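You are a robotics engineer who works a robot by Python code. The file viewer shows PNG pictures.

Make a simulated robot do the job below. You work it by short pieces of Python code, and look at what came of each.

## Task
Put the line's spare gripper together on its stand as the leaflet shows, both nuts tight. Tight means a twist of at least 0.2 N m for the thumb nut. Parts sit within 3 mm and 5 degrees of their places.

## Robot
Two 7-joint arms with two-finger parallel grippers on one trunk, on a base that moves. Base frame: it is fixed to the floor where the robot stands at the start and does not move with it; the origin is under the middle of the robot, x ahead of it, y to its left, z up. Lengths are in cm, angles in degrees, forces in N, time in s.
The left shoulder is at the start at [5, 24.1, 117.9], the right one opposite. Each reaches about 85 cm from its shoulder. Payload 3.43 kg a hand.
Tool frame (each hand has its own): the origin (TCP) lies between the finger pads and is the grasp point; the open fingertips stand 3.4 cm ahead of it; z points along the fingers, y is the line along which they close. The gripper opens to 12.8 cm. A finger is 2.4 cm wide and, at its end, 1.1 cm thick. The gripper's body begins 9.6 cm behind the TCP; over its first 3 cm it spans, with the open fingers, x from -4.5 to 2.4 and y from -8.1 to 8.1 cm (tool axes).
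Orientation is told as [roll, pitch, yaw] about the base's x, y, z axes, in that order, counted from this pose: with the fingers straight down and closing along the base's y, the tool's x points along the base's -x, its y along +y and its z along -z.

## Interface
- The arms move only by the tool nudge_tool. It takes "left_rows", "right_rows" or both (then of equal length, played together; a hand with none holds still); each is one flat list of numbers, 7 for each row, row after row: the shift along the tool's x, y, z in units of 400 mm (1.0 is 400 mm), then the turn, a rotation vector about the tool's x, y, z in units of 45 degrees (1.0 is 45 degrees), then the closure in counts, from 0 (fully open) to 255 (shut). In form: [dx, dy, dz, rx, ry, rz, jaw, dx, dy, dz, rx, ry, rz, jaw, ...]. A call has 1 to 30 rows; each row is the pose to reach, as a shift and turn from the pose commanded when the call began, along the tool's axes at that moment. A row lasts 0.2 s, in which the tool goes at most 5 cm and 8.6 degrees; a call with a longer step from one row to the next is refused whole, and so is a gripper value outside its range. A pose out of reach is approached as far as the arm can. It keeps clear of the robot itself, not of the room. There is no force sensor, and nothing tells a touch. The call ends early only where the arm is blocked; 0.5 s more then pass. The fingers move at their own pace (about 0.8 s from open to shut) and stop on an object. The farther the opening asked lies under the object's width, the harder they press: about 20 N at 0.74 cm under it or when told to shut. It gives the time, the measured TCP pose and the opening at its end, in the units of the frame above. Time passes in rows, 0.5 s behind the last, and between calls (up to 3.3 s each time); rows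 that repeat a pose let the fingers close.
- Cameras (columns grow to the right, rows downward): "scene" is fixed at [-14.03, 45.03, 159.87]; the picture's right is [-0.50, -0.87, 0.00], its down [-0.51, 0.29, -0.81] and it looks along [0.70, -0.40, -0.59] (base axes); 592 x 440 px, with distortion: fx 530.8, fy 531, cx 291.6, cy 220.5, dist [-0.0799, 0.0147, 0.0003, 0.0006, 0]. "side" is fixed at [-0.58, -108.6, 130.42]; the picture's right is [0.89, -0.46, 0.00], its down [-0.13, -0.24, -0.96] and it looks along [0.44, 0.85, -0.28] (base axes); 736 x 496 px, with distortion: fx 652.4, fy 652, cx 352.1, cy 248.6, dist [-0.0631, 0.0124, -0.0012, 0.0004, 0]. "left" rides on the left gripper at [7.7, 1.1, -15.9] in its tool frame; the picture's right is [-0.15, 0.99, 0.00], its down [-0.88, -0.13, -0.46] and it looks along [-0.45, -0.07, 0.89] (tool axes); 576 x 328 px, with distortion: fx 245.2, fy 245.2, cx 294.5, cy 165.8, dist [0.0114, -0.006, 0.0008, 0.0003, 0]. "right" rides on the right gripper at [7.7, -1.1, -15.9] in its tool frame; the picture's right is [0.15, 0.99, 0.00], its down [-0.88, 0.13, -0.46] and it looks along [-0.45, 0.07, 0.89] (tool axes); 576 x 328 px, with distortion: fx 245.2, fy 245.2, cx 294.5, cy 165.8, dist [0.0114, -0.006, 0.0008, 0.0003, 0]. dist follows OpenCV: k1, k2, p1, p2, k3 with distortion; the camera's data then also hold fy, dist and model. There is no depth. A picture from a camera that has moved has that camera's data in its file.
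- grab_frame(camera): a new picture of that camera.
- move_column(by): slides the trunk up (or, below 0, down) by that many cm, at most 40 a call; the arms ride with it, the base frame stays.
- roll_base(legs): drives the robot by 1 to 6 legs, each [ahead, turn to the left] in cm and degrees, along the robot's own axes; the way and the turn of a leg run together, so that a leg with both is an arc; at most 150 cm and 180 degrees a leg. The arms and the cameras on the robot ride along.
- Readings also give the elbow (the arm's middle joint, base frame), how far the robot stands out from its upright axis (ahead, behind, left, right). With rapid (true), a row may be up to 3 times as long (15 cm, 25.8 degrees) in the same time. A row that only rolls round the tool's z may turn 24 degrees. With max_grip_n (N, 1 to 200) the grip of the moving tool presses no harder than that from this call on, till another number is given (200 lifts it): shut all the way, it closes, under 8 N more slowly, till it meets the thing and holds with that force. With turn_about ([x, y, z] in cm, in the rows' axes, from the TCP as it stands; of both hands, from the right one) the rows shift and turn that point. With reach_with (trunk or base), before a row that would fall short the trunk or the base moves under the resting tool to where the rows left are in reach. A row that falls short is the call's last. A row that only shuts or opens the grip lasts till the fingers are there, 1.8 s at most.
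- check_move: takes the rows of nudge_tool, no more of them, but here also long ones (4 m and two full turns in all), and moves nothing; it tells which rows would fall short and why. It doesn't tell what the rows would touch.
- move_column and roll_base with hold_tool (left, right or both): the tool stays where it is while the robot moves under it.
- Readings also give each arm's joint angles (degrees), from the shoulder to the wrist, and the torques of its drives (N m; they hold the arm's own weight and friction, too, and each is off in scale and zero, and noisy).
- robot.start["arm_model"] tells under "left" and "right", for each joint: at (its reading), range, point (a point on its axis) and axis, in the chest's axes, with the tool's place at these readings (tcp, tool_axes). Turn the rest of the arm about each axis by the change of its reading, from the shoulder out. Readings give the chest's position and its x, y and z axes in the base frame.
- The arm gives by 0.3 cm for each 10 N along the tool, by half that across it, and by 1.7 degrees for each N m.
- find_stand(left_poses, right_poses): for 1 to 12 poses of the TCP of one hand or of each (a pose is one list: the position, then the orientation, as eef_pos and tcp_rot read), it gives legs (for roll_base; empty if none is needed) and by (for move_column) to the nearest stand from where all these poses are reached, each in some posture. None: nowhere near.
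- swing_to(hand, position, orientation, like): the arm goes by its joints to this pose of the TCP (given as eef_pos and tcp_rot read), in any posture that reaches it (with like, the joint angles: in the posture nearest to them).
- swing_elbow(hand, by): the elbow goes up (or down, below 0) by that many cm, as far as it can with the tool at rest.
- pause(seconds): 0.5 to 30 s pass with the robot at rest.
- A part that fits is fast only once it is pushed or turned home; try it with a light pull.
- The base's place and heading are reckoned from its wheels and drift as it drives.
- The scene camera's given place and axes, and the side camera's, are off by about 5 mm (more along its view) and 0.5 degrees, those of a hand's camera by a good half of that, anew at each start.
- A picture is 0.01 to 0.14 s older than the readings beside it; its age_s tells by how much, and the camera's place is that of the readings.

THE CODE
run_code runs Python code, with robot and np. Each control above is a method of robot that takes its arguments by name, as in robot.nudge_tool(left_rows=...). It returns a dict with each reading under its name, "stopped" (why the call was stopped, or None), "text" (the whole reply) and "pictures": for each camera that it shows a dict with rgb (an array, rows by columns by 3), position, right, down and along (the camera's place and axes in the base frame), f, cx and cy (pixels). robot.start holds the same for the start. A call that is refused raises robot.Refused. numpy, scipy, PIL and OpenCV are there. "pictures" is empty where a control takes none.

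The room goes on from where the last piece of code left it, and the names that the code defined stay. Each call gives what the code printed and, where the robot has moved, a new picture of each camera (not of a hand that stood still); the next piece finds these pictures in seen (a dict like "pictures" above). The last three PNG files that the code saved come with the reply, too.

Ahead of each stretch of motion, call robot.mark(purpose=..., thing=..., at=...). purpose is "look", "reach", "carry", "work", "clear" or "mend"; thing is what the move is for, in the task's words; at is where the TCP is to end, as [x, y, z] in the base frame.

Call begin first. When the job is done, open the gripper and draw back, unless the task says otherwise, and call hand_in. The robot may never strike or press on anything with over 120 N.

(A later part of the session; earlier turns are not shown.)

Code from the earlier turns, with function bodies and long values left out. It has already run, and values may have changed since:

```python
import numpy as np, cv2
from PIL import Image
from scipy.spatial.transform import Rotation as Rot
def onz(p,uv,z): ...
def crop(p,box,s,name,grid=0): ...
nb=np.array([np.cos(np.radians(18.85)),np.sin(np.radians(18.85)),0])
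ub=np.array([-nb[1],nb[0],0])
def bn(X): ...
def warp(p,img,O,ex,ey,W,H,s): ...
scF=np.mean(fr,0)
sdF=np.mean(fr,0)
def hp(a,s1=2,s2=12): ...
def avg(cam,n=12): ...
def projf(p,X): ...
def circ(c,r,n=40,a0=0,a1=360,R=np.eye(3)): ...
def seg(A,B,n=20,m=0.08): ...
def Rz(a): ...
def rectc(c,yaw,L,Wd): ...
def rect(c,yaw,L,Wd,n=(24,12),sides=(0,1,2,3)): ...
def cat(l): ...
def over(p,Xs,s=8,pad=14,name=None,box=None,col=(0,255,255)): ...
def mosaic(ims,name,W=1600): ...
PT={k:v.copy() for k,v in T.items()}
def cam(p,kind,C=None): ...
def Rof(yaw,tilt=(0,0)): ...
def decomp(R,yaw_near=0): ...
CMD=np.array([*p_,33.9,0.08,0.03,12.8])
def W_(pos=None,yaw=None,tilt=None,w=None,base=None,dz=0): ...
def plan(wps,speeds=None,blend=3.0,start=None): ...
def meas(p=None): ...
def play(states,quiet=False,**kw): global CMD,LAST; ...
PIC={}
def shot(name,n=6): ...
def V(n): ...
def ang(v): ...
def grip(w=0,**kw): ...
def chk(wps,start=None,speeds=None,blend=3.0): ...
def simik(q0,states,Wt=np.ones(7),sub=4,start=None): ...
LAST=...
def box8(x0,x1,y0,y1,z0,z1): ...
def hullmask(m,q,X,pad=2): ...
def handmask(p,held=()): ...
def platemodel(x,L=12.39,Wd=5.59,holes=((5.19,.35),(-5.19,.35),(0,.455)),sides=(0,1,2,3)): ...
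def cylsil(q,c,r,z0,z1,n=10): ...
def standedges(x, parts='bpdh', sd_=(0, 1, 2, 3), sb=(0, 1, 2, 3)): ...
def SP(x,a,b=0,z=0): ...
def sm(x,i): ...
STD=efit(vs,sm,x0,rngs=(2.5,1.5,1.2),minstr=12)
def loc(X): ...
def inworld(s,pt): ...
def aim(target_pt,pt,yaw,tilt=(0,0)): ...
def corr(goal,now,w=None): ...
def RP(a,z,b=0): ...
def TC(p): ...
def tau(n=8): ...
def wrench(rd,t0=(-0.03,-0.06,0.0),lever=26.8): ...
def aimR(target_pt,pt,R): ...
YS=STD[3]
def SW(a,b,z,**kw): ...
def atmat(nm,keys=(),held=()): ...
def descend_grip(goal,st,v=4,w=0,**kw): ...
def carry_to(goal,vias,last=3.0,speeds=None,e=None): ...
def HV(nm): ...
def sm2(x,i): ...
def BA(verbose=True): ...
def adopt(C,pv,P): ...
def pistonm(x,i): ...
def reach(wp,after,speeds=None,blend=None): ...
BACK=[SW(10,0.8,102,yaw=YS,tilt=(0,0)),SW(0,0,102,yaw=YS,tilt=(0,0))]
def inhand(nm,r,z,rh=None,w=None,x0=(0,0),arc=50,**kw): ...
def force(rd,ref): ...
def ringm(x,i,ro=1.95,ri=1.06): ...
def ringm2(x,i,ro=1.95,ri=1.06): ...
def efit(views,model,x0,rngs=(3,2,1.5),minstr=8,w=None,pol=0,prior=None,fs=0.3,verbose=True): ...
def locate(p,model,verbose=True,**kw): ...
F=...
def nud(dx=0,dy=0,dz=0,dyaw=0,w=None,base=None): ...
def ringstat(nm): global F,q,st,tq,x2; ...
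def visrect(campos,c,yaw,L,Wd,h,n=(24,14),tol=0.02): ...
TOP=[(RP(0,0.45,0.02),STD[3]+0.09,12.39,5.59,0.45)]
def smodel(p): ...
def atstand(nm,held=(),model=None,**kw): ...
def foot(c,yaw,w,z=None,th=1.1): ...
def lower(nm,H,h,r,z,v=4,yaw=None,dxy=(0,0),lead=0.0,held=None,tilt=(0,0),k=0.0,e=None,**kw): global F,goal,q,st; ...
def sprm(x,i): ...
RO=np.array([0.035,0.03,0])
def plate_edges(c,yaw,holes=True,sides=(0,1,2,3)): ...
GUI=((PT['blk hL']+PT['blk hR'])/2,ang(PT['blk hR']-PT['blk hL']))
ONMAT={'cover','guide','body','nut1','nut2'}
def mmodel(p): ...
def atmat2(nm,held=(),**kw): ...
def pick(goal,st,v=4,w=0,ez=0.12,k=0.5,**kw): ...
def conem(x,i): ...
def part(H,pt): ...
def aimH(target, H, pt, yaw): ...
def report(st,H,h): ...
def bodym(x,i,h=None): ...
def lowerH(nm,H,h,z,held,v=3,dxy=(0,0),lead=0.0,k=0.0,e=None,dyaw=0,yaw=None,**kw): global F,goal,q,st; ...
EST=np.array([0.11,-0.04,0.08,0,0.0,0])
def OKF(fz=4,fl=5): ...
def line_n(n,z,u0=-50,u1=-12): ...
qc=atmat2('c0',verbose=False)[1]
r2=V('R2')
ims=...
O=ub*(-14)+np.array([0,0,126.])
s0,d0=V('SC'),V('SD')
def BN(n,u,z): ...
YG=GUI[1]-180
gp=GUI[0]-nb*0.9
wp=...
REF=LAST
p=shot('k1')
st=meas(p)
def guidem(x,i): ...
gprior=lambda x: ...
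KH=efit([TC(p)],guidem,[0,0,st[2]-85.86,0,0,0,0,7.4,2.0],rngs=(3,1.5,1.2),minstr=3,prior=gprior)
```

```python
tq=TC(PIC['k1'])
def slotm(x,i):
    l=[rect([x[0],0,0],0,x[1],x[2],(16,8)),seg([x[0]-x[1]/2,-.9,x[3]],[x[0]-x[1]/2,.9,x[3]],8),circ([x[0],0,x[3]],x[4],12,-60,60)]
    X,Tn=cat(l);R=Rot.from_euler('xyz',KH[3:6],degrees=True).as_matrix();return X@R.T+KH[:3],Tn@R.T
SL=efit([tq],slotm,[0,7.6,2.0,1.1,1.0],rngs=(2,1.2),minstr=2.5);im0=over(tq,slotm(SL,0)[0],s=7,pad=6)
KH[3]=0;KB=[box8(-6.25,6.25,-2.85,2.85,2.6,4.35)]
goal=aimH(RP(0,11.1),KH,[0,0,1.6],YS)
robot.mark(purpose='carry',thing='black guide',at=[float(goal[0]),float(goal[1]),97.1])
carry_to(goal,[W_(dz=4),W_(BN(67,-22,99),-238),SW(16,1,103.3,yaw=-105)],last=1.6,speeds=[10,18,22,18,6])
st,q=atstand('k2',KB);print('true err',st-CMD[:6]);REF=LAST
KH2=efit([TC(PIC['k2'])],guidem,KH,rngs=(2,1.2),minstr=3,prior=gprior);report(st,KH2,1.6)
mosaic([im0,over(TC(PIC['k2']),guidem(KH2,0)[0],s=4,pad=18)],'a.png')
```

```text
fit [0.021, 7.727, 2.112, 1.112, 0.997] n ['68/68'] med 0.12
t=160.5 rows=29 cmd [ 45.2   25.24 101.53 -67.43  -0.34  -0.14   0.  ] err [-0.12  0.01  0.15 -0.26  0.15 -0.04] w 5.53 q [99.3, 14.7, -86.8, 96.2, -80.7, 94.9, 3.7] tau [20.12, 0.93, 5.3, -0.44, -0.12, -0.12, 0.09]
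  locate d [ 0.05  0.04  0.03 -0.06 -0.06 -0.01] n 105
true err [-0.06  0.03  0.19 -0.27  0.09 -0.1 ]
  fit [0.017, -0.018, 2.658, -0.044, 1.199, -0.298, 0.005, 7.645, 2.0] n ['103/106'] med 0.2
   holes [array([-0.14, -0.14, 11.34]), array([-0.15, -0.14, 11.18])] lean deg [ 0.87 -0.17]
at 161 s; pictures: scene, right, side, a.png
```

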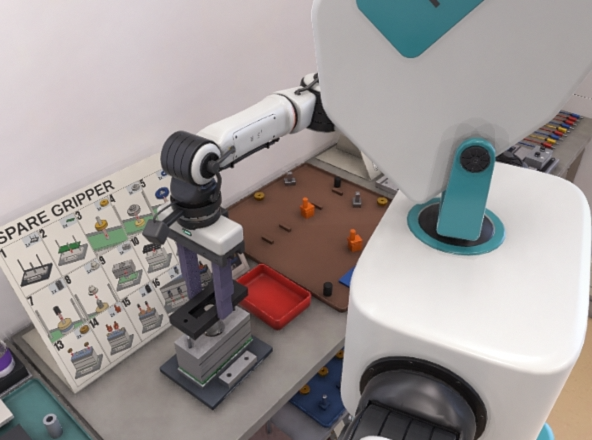

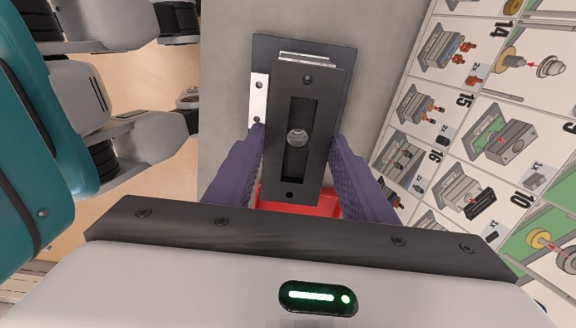

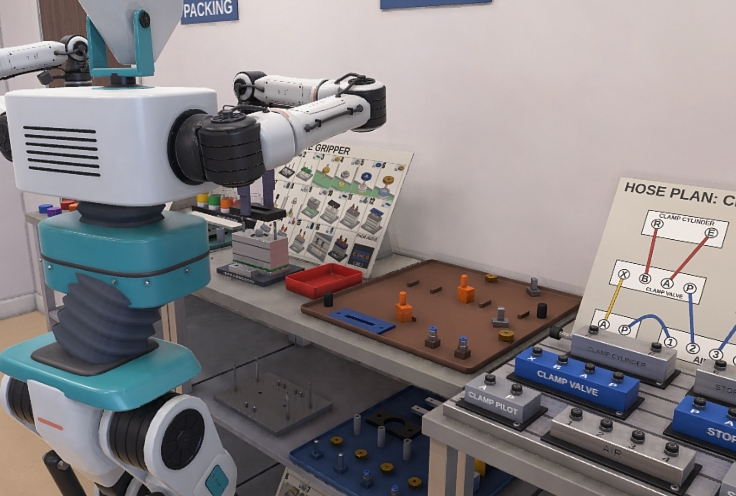

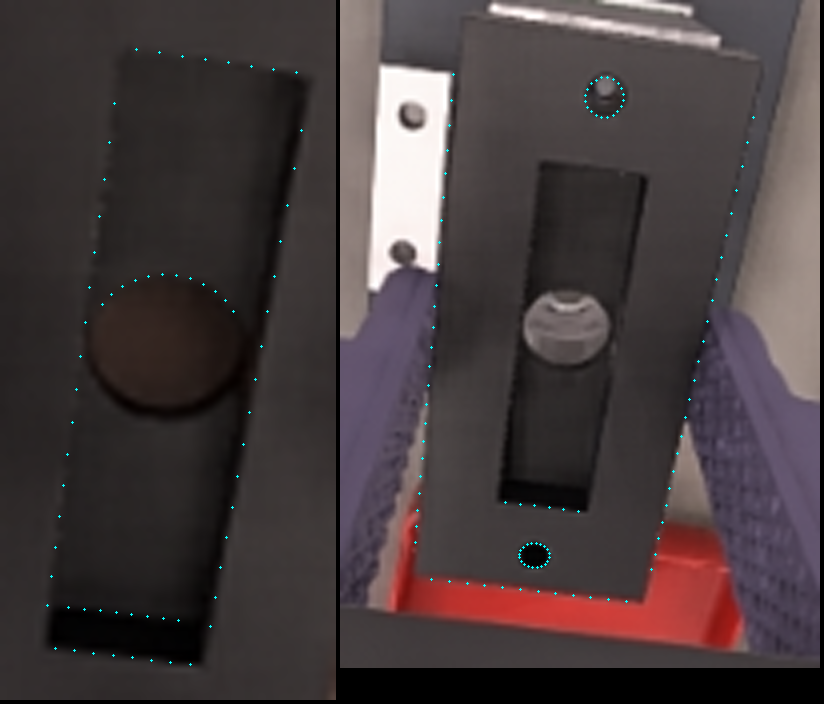

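```python
KH[:6]=[0.025,0,2.70,0,0.6,-0.1]
lowerH('k3',KH,1.6,10.68,KB,v=1.5,k=0.3,dyaw=0.15)
d=loc(inworld(st,part(KH,[0,0,1.6])))-RO
if np.linalg.norm(d[:2])<0.12:
    for nm,z,k_ in(('k4',9.7,0.1),('k5',7.5,0),('k6',6.4,0)):
        lowerH(nm,KH,1.6,z,KB,v=2.5,k=k_,dyaw=0.15,dxy=(-0.01,0))
        if not OKF(4): break
x=efit([TC(shot('k7'))],guidem,KH,rngs=(2,1.2),minstr=3,prior=gprior)
sd_=cam(avg('side',8),'SD');sc_=cam(avg('scene',8),'SC')
mosaic([crop(sd_,(215,195,305,280),7,None),crop(sc_,(160,280,280,390),5,None)],'a.png')
```

```text
k3 t 161.4 true err [ 0.05  0.01  0.13  0.04 -0.19  0.26] F [-0.32  0.23 -1.3 ] Mz 0.07
   holes [array([-0.02, -0.05, 10.69]), array([-0.02, -0.  , 10.71])] lean deg [-0.09  0.35]
k4 t 162.5 true err [ 0.09 -0.06  0.07  0.18  0.02  0.3 ] F [-2.22 -0.3  -0.55] Mz -0.06
   holes [array([ 0.  , -0.07,  9.7 ]), array([ 0.  , -0.01,  9.68])] lean deg [0.14 0.24]
k5 t 164.2 true err [ 0.04  0.03  0.09  0.08 -0.09  0.1 ] F [ 0.34  1.06 -0.07] Mz -0.04
   holes [array([-0.09, -0.07,  7.51]), array([-0.09, -0.03,  7.52])] lean deg [-0.04  0.12]
k6 t 165.4 true err [ 0.04  0.01  0.44 -0.02  0.27  0.26] F [0.03 1.67 6.23] Mz -0.05
   holes [array([-0.11, -0.07,  6.79]), array([-0.11, -0.04,  6.73])] lean deg [0.35 0.13]
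  fit [0.053, 0.01, 2.755, -0.061, -0.126, 0.049, -0.003, 7.715, 2.0] n ['91/106'] med 0.18
at 165 s; pictures: scene, right, side, a.png
```

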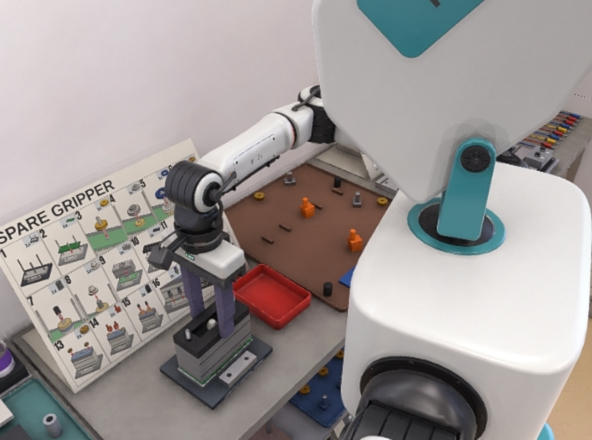

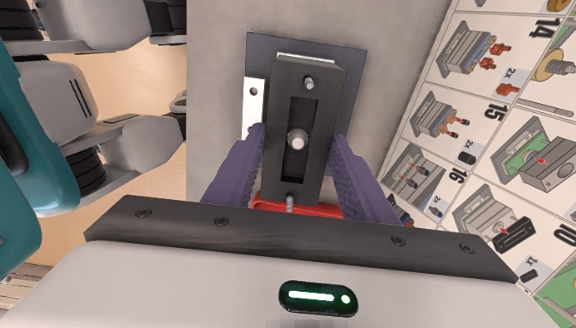

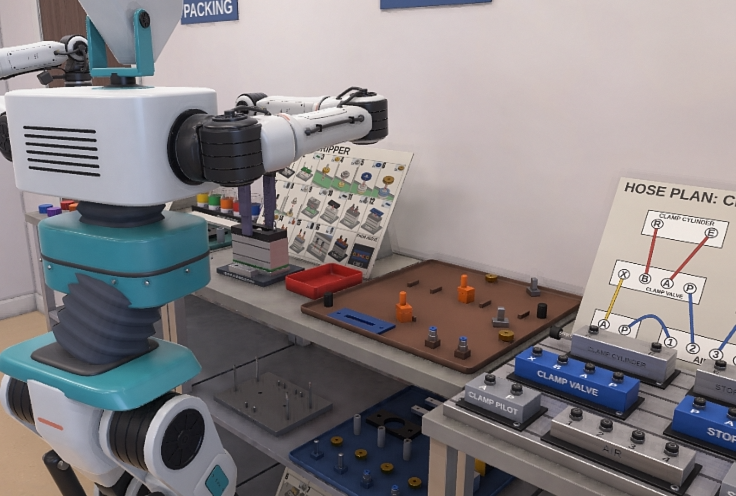

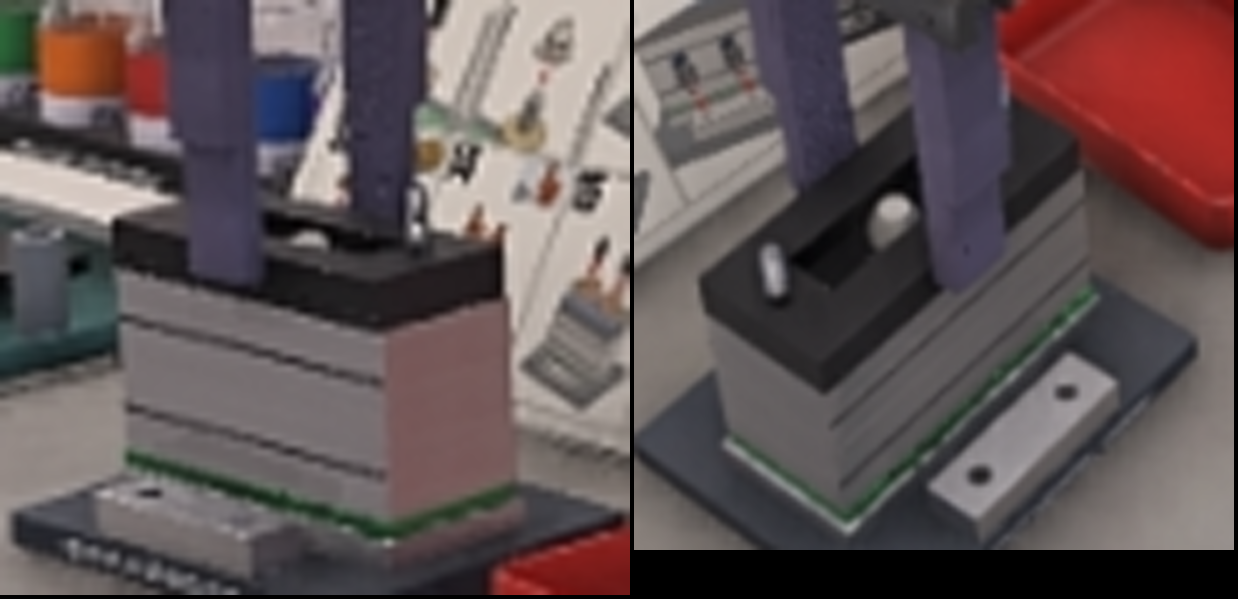

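```python
robot.mark(purpose='clear',thing='black guide',at=[float(v) for v in SP(STD,0,0,14.6)])
play([W_(w=7.0,dz=0.1),W_(w=7.0,dz=0.25),W_(w=7.0,dz=0.4)],quiet=True)
TOP[:]=[];st,q=atstand('k8')
def guidew(x,i): return cat([rect(x[:3],x[3],12.38,5.59),rect(x[:3],x[3],7.7,2.11,(16,8))])
xg10=efit([q],guidew,[*RP(0,8.25),YS],rngs=(2.5,1.2),minstr=3);print('guide top',loc(xg10[:3]),xg10[3]-YS)
ONMAT|={'body','guide'}
MV={n:atmat2(n,verbose=False)[1] for n in('b0','d0','o0')};MV['p0']=V('Rp0')
ONMAT-={'body','guide'}
ims=[]
for k,ns in(('jaw1 top',('p0','d0')),('jaw2 top',('p0','b0','o0'))):
    for n in ns:
        uv=projf(MV[n],PT[k]-[0,0,1.8])[0];ims.append(crop(MV[n],(uv[0]-30,uv[1]-28,uv[0]+30,uv[1]+28),8,None,10))
mosaic(ims,'a.png',1500)
```

```text
locate d [-0.    0.    0.05 -0.03 -0.   -0.01] n 97
  fit [45.234, 25.286, 94.445, -67.462] n ['114/120'] med 0.18
guide top [-0.07 -0.01  8.25] -0.05140706982130894
at 166 s; pictures: scene, right, side, a.png
```

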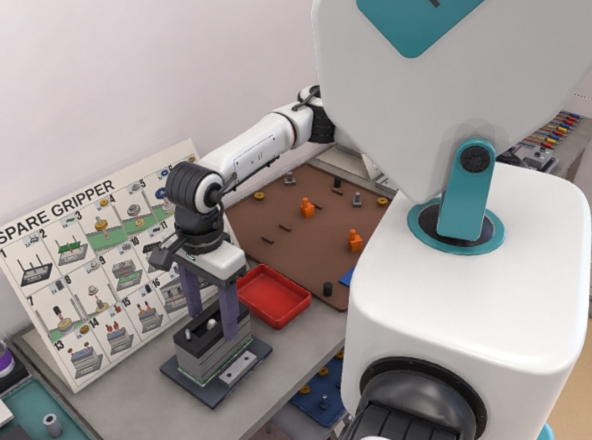

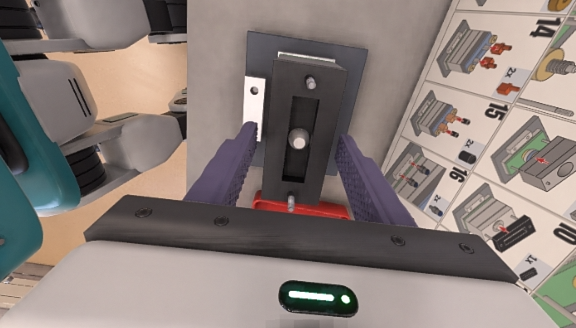

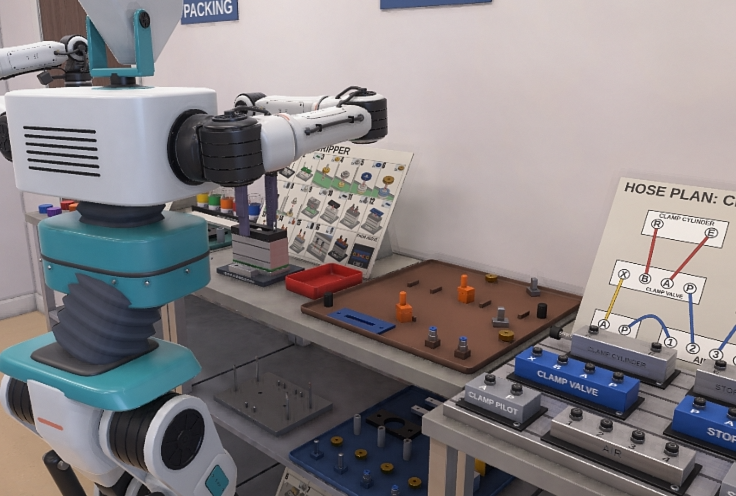

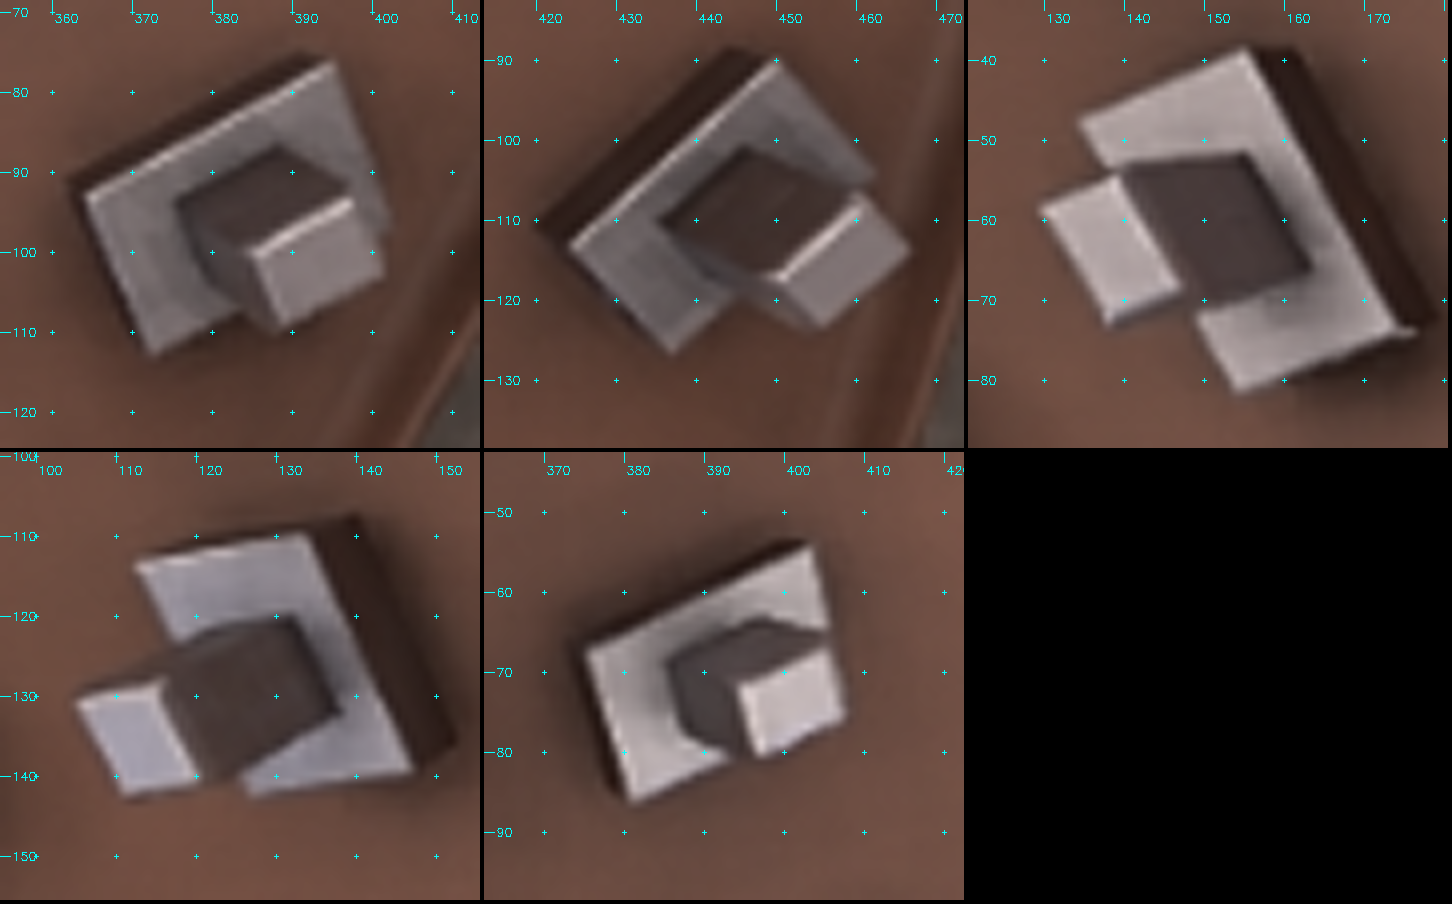

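```python
def boxedges(cp,c,yaw,L,Wd,h,n=(10,7),R=None,bottom=True,vert=True):
    # visible edges of an upright box with its top centre at c; R turns the box's own axes
    R=Rz(yaw) if R is None else R;c=np.array(c,float);dn=-R[:,2]*h
    C=c+np.array([[L,Wd,0],[-L,Wd,0],[-L,-Wd,0],[L,-Wd,0]])/2@R.T;l=[]
    for i in range(4): l.append(seg(C[i],C[(i+1)%4],n[i%2],0.12))
    return l,C,dn
def jawmodel(x,cp=None):
    # x: cx,cy,yaw, base top z, base L, W, post top z, post L, W, post offset along
    R=Rz(x[2]);l=boxedges(cp,[x[0],x[1],x[3]],x[2],x[4],x[5],1)[0]+boxedges(cp,np.array([x[0],x[1],x[6]])+R@[x[9],0,0],x[2],x[7],x[8],1,(6,5))[0]
    return cat(l)
def occl(q,x):
    m=np.zeros((328,576),bool);c=np.array([x[0],x[1],0])+Rz(x[2])@[x[9],0,0]
    return hullmask(m,q,np.vstack([rectc(c+[0,0,z],x[2],x[7],x[8]) for z in(x[3],x[6])]),pad=1)
def jawfit(views,x0,prior=None):
    x=np.array(x0,float)
    for rng in(2.5,1.3):
        ms=[occl(v,x) for v in views];keep=[]
        for v,m in zip(views,ms):
            uv=projf(v,jawmodel(x)[0]).round().astype(int);k=~m[uv[:,1].clip(0,327),uv[:,0].clip(0,575)];k[34:]=True;keep.append(k)
        x=efit(views,lambda x,i:tuple(a[keep[i]] for a in jawmodel(x)),x,rngs=(rng,),w=(1,1,1),prior=prior,verbose=rng<2)
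    return x
def guess(q,uvs,z):
    P=np.array([onz(q,uv,z) for uv in uvs]);print('  sides',np.linalg.norm(P[1]-P[0]),np.linalg.norm(P[2]-P[1]));return (P[0]+P[2])/2,ang(P[1]-P[0])
c1,a1=guess(MV['p0'],[(395,76.5),(364.2,93),(372.5,112.8)],85.3);c2,a2=guess(MV['o0'],[(403.3,54.2),(375,67.3),(380.8,86.4)],85.3)
for v in MV.values(): v['mask']=None
J1=jawfit([MV['p0'],MV['d0']],[c1[0],c1[1],a1,85.3,2.8,2.0,87.62,1.25,1.0,0],prior=lambda x:[(x[3]-85.3)*3,(x[6]-87.62)*3])
J2=jawfit([MV['p0'],MV['b0'],MV['o0']],[c2[0],c2[1],a2,85.3,2.8,2.0,87.62,1.25,1.0,0])
print(bn([*J1[:2],0]),bn([*J2[:2],0]))
mosaic([over(MV[n],jawmodel(J)[0],s=8,pad=6) for J,ns in((J1,('p0','d0')),(J2,('p0','b0','o0'))) for n in ns],'a.png')
```

```text
sides 2.7391929560727 1.9787617430823043
  sides 2.7932418532396537 2.005212425287313
  fit [89.1, -14.87, -112.054, 85.617, 2.766, 1.984, 87.939, 1.168, 0.884, -0.066] n ['43/47', '45/49'] med 0.14
  fit [72.56, -24.433, 147.242, 85.3, 2.746, 1.956, 87.644, 1.007, 0.812, 0.0] n ['50/50', '49/49', '48/48'] med 0.12
[ 79.52 -42.86   0.  ] [ 60.77 -46.57   0.  ]
at 166 s; pictures: a.png
```

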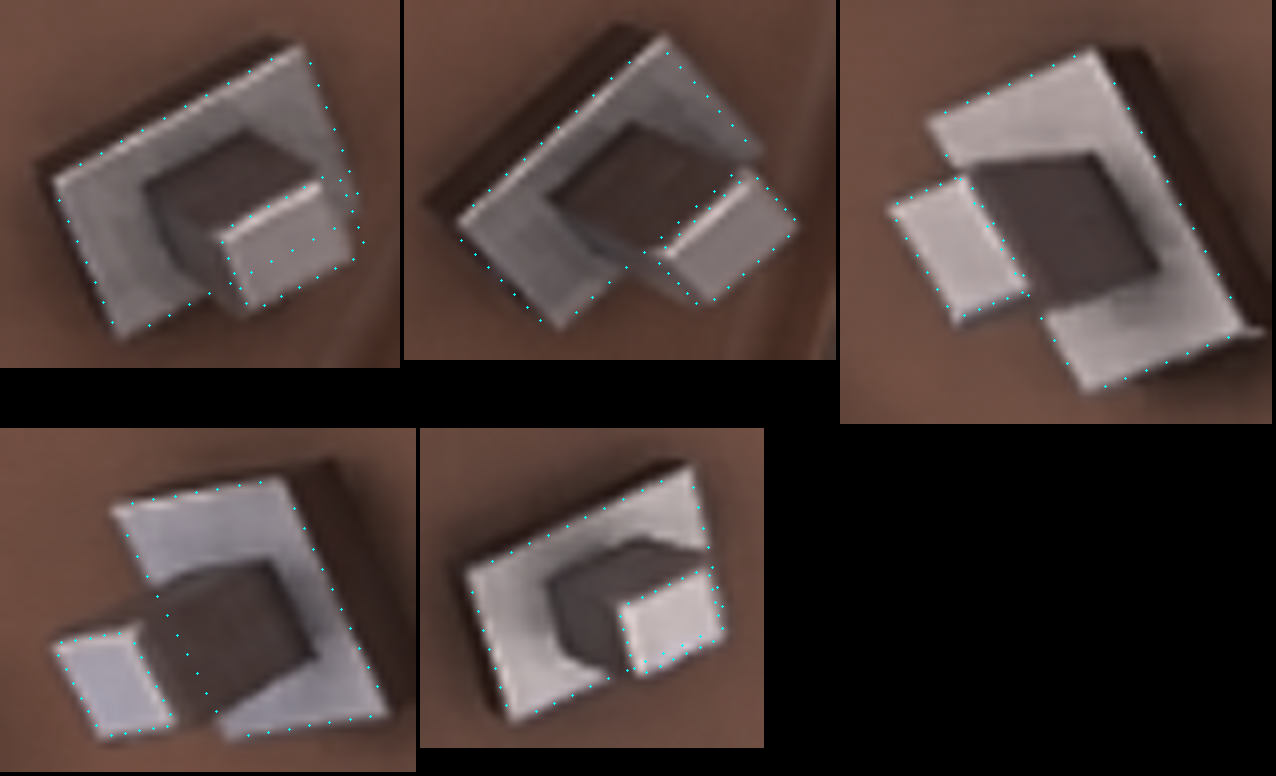

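```python
GT=xg10.copy()
def smodel(p):
    cp=cam(p,'R')['position'];l=[standedges(STD,'ph')]
    l+=visrect(cp,SP(STD,0,STD[12],STD[13]),STD[3],STD[14],STD[15],1.0)
    X,Tn=cat(l)
    # drop what the stack hides
    m=np.zeros((328,576),bool);q=cam(p,'R');hullmask(m,q,np.vstack([rectc(RP(0,z),YS,12.4,5.6) for z in(0,STACKZ)]),pad=3)
    uv=projf(q,X).round().astype(int);k=~m[uv[:,1].clip(0,327),uv[:,0].clip(0,575)]
    return cat([(X[k],Tn[k])]+TOPM(cp))
STACKZ=8.3
TOPM=lambda cp:[rect(GT[:3],GT[3],12.38,5.59),rect(GT[:3],GT[3],7.7,2.11,(16,8))]
JS=[85.3,2.78,1.99,87.64,1.02,0.82,0]
YJ=J2[2]-180
robot.mark(purpose='reach',thing='grey jaw',at=[float(J2[0]),float(J2[1]),89.05])
wp=[SW(0.05,0,101.2,yaw=YS,tilt=(0,0)),SW(10,0.2,101.2,w=5),W_([J2[0],J2[1],97],YJ,(0,0),3.0),W_([J2[0],J2[1],91.8],YJ,(0,0),3.0)]
if reach(wp,[W_([J2[0],J2[1],89],YJ),W_([J2[0],J2[1],97],YJ)]+BACK):
    p=shot('j0');st=meas(p);q=HV('j0')
    def jfit(q,x0,dz=0,**kw):
        x=np.array(x0[:3],float);full=lambda x:[x[0],x[1],x[2],JS[0]+dz,*JS[1:3],JS[3]+dz,*JS[4:]]
        for rng in(4,2,1.2):
            m=occl(q,full(x));uv=projf(q,jawmodel(full(x))[0]).round().astype(int);k=~m[uv[:,1].clip(0,327),uv[:,0].clip(0,575)];k[34:]=True
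            x=efit([q],lambda x,i:tuple(a[k] for a in jawmodel(full(x))),x,rngs=(rng,),w=(1,1,1),verbose=rng<2)
        return x,jawmodel(full(x))[0]
    x,X=jfit(q,J2);print(st);over(q,[X],s=9,pad=25,name='a.png');
```

```text
t=170.4 rows=19 cmd [ 72.56 -24.43  91.8  -32.76   0.     0.     3.  ] err [-0.18 -0.3   0.41 -0.14 -0.26  0.07] w 2.98 q [84.7, 91.7, -87.9, 90.9, -90.2, 86.9, -113.8] tau [8.88, 1.36, 5.19, 0.08, -0.05, -0.1, 0.06]
  fit [72.53, -24.544, 147.742] n ['52/52'] med 0.19
[ 72.38 -24.73  92.21 -32.9   -0.26   0.07]
at 170 s; pictures: scene, right, side, a.png
```

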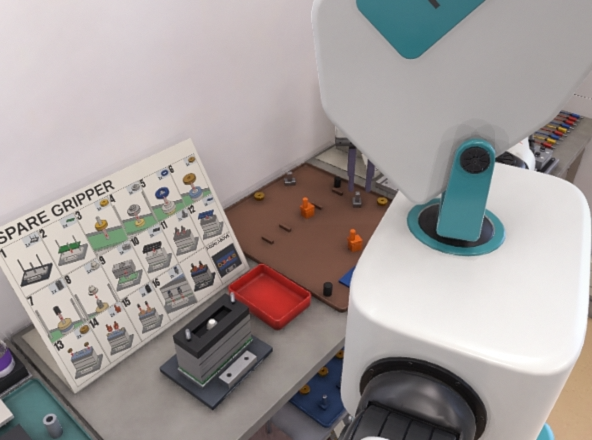

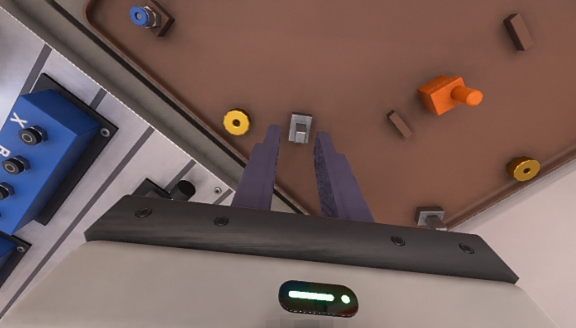

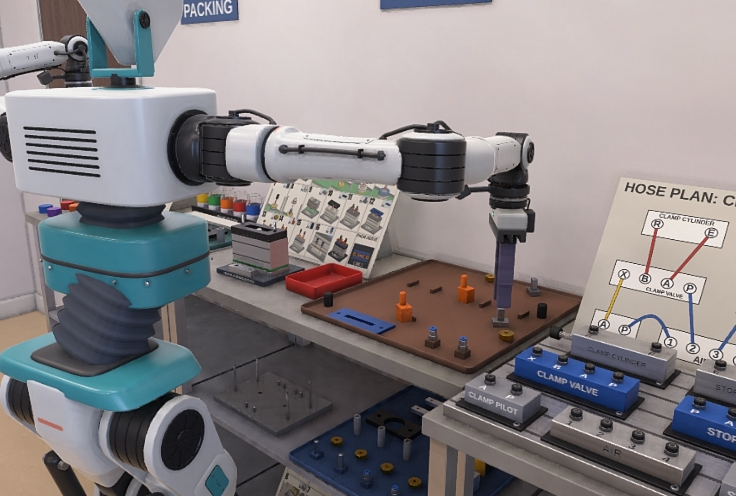

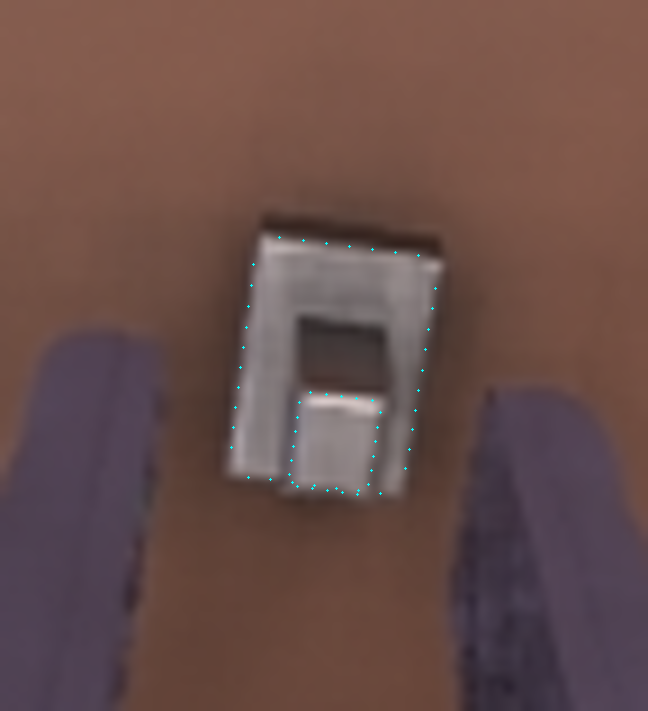

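```python
def down(goal,st,v=4,ez=0.15,k=0.6,w=None,quiet=True):
    s=CMD.copy();e=st-CMD[:6];s[:6]=goal-k*e;s[2]=goal[2]-ez
    if w is not None: s[6]=w
    return play(plan([s],[v]),quiet=quiet)
def intool(st,X): return Rof(st[3],st[4:6]).T@(np.array(X)-st[:3])
YJ=x[2]-180
down(np.array([x[0],x[1],89.05,YJ,0,0]),st,ez=0.25)
p=shot('j1');st=meas(p);q=HV('j1');x,X=jfit(q,x);o=intool(st,[x[0],x[1],85.3]);print(st,o)
if abs(o[1])<0.2 and 3.5<o[2]<4.1:
    grip(0,quiet=True);print('w',LAST['right_gripper_width'])
    def jawH(x,i,ro=0):
        R=Rot.from_euler('xyz',x[3:6],degrees=True).as_matrix()
        X,Tn=cat([seg([1.39,-.75,0],[1.39,.75,0],10),seg([1.39,-.7,1.05],[1.39,.7,1.05],10),rect([0,0,-2.34],0,1.02,.82,(6,6)),seg([.6,-.45,0],[.6,.45,0],8)])
        return X@R.T+x[:3],Tn@R.T
    p=shot('j2');tq=TC(p);st=meas(p)
    JH=efit([tq],jawH,[o[0],0,st[2]-85.3,0,0,0],rngs=(1.5,1.2),minstr=4,prior=lambda x:[x[1]*50,x[3]*5,x[4]*1.0,(x[2]-(st[2]-85.3))*8])
    over(tq,jawH(JH,0)[0],s=12,pad=12,name='a.png');
```

```text
fit [72.528, -24.562, 147.309] n ['51/51'] med 0.11
[ 72.52 -24.5   89.04 -32.46   0.06  -0.07] [-0.04 -0.05  3.74]
w 0.94
  fit [-0.051, -0.002, 3.774, -0.009, -0.626, -0.534] n ['51/52'] med 0.18
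at 173 s; pictures: scene, right, side, a.png
```

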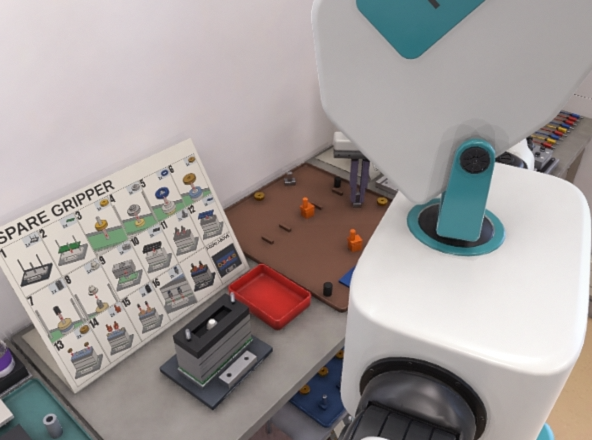

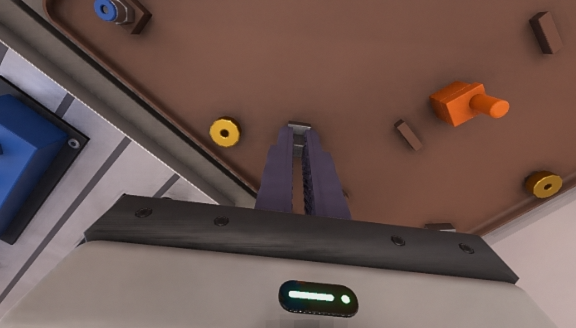

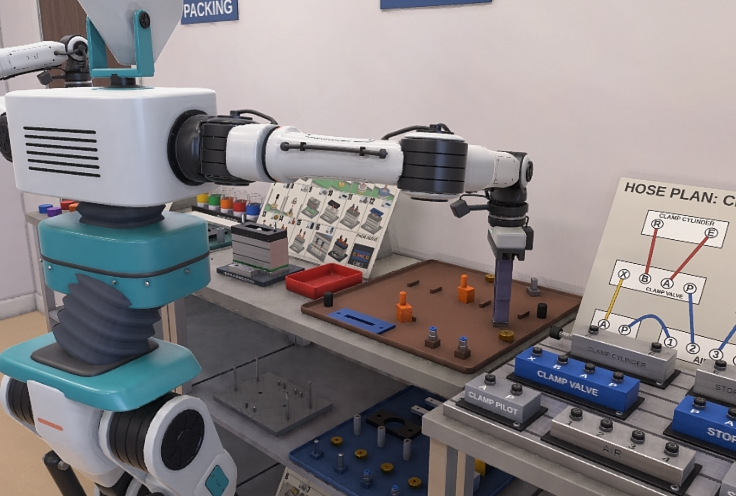

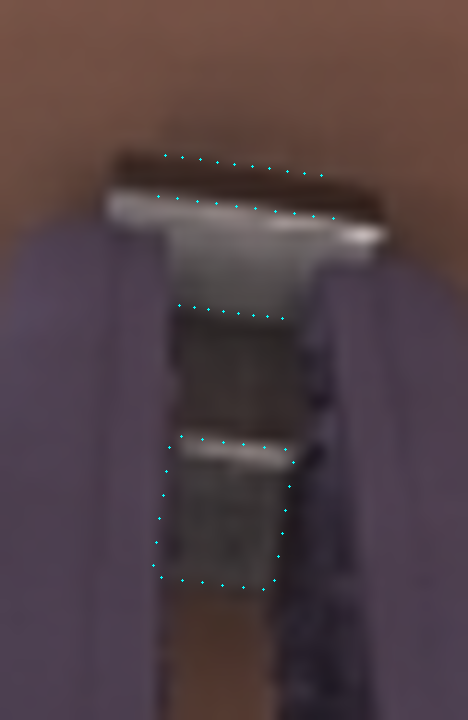

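```python
JH=np.array([-0.07,0,3.83,0,0,0]);JB=[box8(-1.5,1.4,-1.05,1.05,3.8,4.95)]
def GP(a,z,b=0): return np.array([GT[0],GT[1],STD[2]])+Rz(GT[3])@np.array([a,b,z])
def gloc(X): return Rz(GT[3]).T@(np.array(X)-GP(0,0))
def HR(H): return Rot.from_euler('xyz',H[3:6],degrees=True).as_matrix()
def rep2(st,H,h):
    R=Rof(st[3],st[4:6])@HR(H);y,t=decomp(R,YS)
    pb=gloc(inworld(st,part(H,[0,0,h])));print('   part bottom',pb,'yaw',round(y-GT[3],2),'lean',np.degrees(Rz(YS).T@-R[:,2])[:2]);return pb
def lowerG(nm,H,h,a,z,held,b=0,v=2,lead=0.0,k=0.0,e=None,dyaw=0,yaw=None,via=None,**kw):
    global st,q,goal,F,pb
    ee=((1-k)*(EST if e is None else e)+k*(st-CMD[:6]))
    def mk(a,z,b):
        s=CMD.copy();s[:6]=aimH(GP(a,z,b),H,[0,0,h],(GT[3] if yaw is None else yaw)+dyaw)-ee;return s
    s=mk(a,z,b);S=plan([mk(*w) for w in (via or [])]+[s],[v]*(1+len(via or [])),blend=0.1)
    if lead:
        s0=s.copy();s0[2]=CMD[2]-lead;S=np.vstack([s0,plan([s],[v],start=s0)])
    play(S,quiet=True,**kw)
    st,q=atstand(nm,held,verbose=False,minstr=4);F=force(LAST,REF)
    print(nm,'t',LAST['time'],'true err',st-CMD[:6],'F',F,'Mz',LAST['right_joint torques'][6]);pb=rep2(st,H,h)
EST=np.array([0.07,-0.02,0.08,0,0.0,0])
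goal=aimH(GP(-2.28,8.7),JH,[0,0,1.05],GT[3])
robot.mark(purpose='carry',thing='grey jaw',at=[float(goal[0]),float(goal[1]),98.2])
carry_to(goal,[W_(dz=8),SW(10,0.8,103,yaw=YS)],last=3.4)
st,q=atstand('j3',JB,minstr=4);print('true err',st-CMD[:6]);REF=LAST;pb=rep2(st,JH,1.05)
over(q,[TOPM(0)[1][0],np.array([inworld(st,part(JH,[1.39,s*1.0,h])) for s in(1,-1) for h in(0,1.05)])],s=9,pad=6,name='a.png');
```

```text
t=177.0 rows=20 cmd [ 44.26  27.48  99.69 -67.46   0.     0.     0.  ] err [ 0.13  0.02  0.08 -0.03 -0.05  0.21] w 0.94 q [98.0, 10.9, -89.1, 92.2, -81.9, 92.2, 2.9] tau [20.47, 1.23, 5.41, -0.47, -0.06, -0.13, 0.0]
  locate d [ 0.02 -0.05  0.03 -0.07 -0.09  0.06] n 165
true err [ 0.19 -0.04  0.12  0.03 -0.12  0.12]
   part bottom [-2.21  0.09  8.74] yaw 0.03 lean [-0.07  0.16]
at 177 s; pictures: scene, right, side, a.png
```

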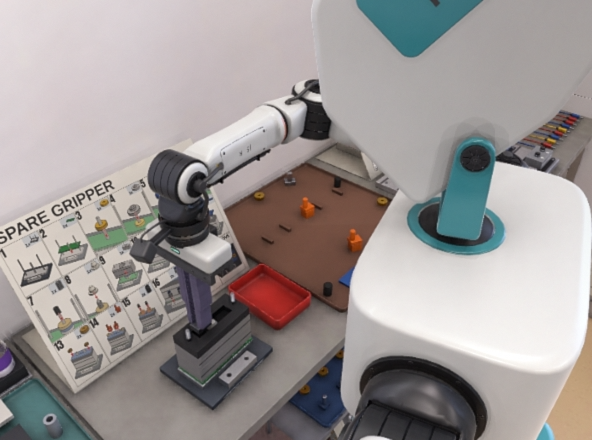

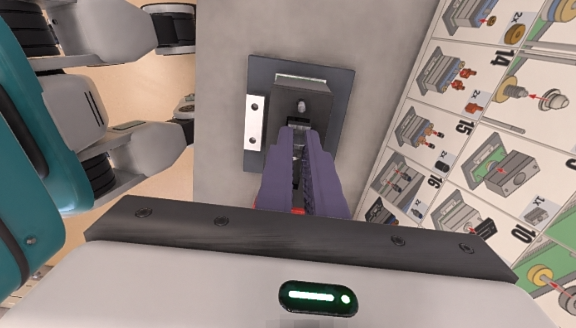

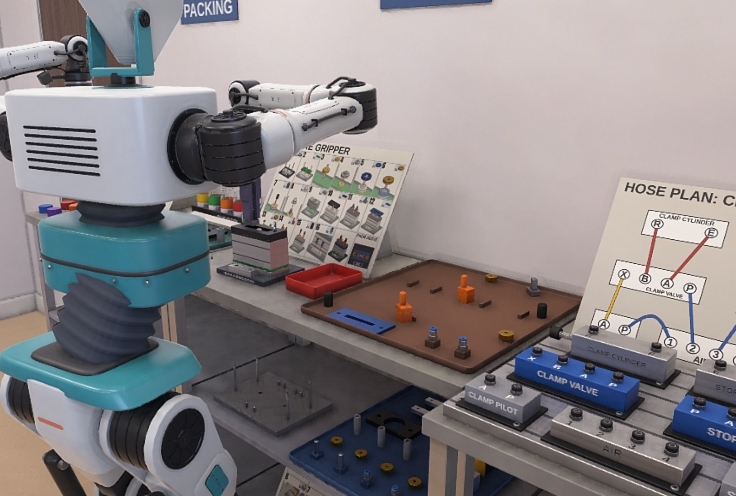

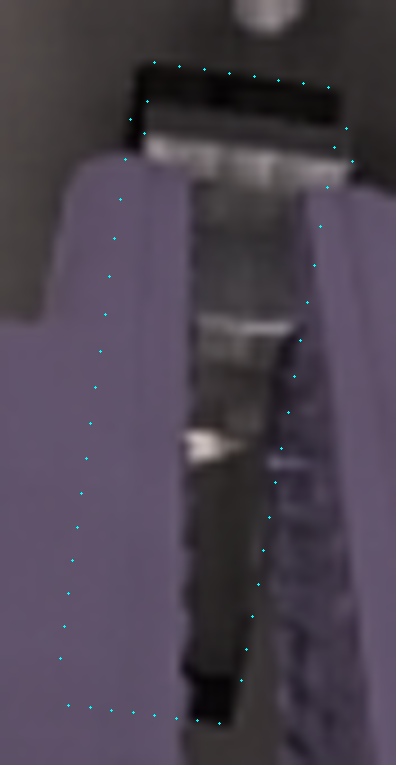

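```python
lowerG('j4',JH,1.05,-2.28,8.38,JB,v=1,k=0.55)
if abs(pb[1])<0.05 and F[2]<3:
    lowerG('j5',JH,1.05,-2.3,7.9,JB,v=1.5,k=0.5)
    if OKF(3.5): lowerG('j6',JH,1.05,-2.43,7.03,JB,v=1.5,k=0.3,via=[(-2.43,7.7,0)])
over(q,[TOPM(0)[1][0],np.array([inworld(st,part(JH,[1.39,s*1.0,h])) for s in(1,-1) for h in(0,1.05)])],s=9,pad=6,name='a.png');
```

```text
j4 t 178.0 true err [ 0.18  0.01  0.09  0.11 -0.11  0.12] F [-0.06 -0.06  0.24] Mz -0.01
   part bottom [-2.3   0.05  8.37] yaw 0.1 lean [-0.02  0.07]
at 178 s; pictures: scene, right, side, a.png
```

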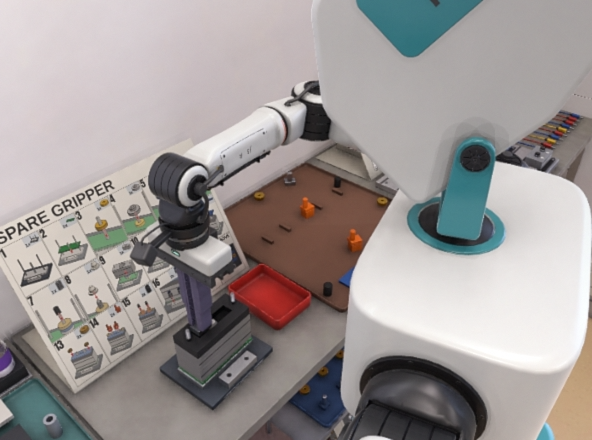

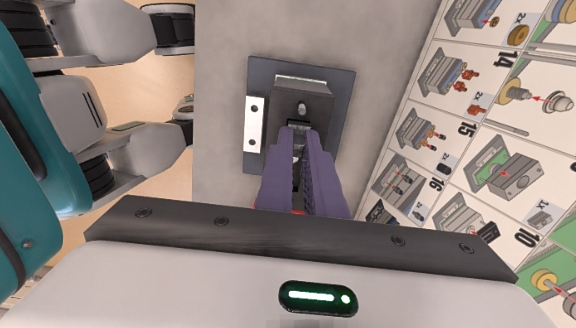

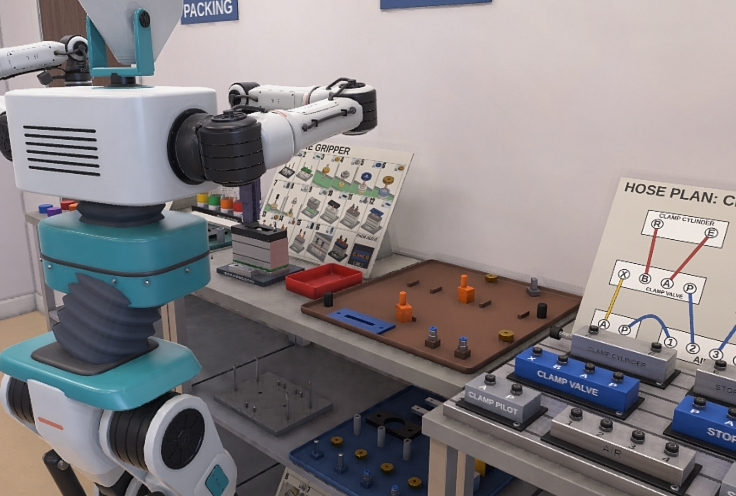

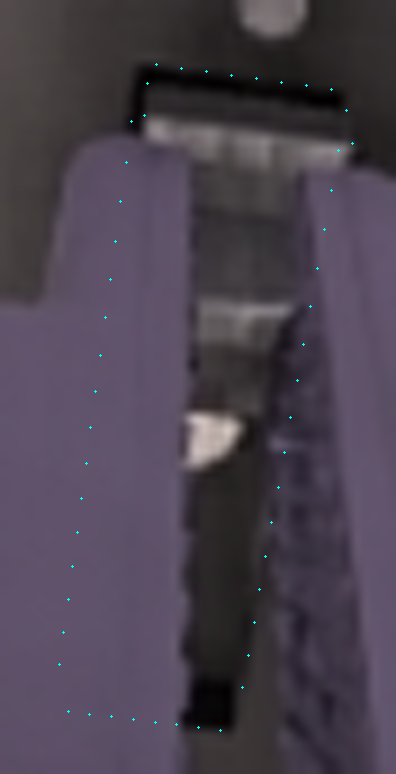

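```python
lowerG('j5',JH,1.05,-2.28,7.95,JB,v=1.2,k=0.9,lead=0.02)
if OKF(3.5): lowerG('j6',JH,1.05,-2.44,7.03,JB,v=1.5,k=0.8,via=[(-2.44,7.7,0)])
over(q,[TOPM(0)[1][0],np.array([inworld(st,part(JH,[1.39,s*1.0,h])) for s in(1,-1) for h in(0,1.05)])],s=9,pad=6,name='a.png');
```

```text
j5 t 179.2 true err [ 0.12 -0.03  0.09  0.13 -0.07  0.  ] F [-0.26  1.45  0.52] Mz 0.08
   part bottom [-2.27 -0.06  7.95] yaw 0.03 lean [-0.01 -0.11]
j6 t 180.5 true err [ 0.08 -0.08  0.18  0.17 -0.12  0.07] F [0.6  0.55 3.3 ] Mz 0.05
   part bottom [-2.4  -0.05  7.12] yaw 0.07 lean [-0.03  0.08]
at 181 s; pictures: scene, right, side, a.png
```

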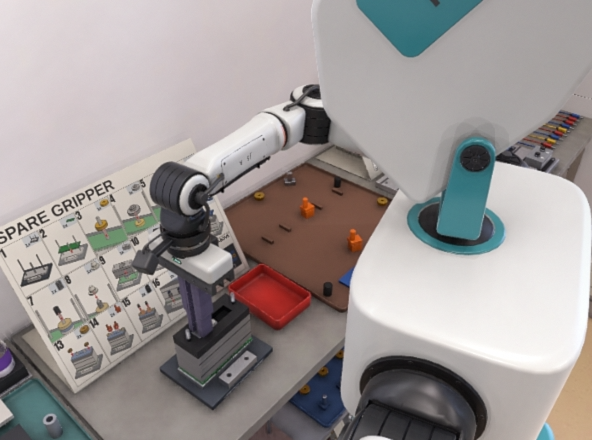

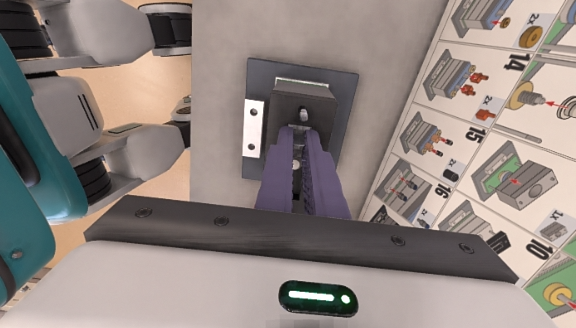

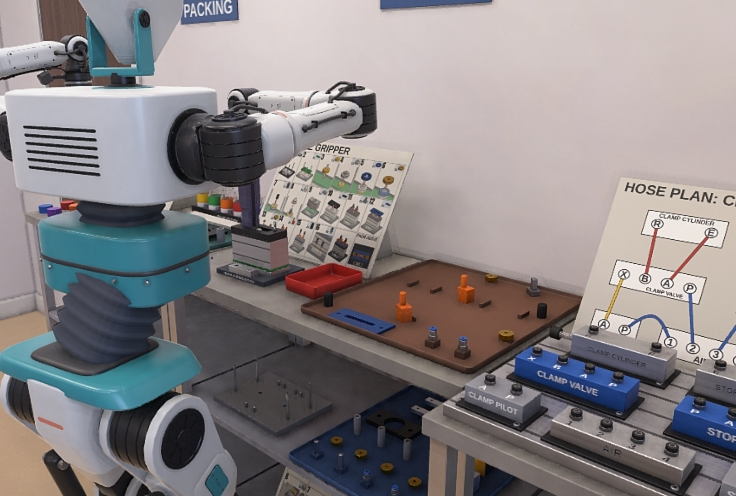

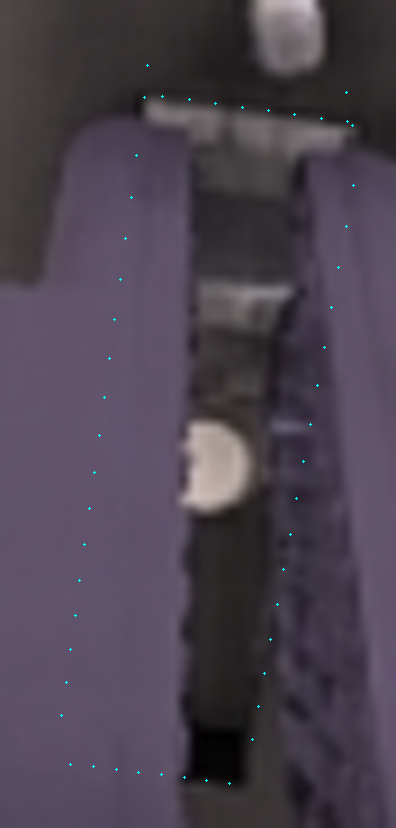

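```python
import inspect
sc=robot.grab_frame(camera='scene');sd=robot.grab_frame(camera='side')
print(sc.keys())
Image.fromarray(cv2.resize(PIC['j6']['rgb'],None,fx=2.5,fy=2.5,interpolation=cv2.INTER_CUBIC)).save('a.png')
p=sc['pictures']['scene'] if 'pictures' in sc else sc
Image.fromarray(cv2.resize(p['rgb'],None,fx=2.5,fy=2.5,interpolation=cv2.INTER_CUBIC)).save('b.png')
p=sd['pictures']['side'] if 'pictures' in sd else sd
Image.fromarray(cv2.resize(p['rgb'],None,fx=2,fy=2,interpolation=cv2.INTER_CUBIC)).save('c.png')
```

```text
dict_keys(['stopped', 'text', 'taken', 'pictures'])
at 181 s; pictures: a.png, b.png, c.png
```

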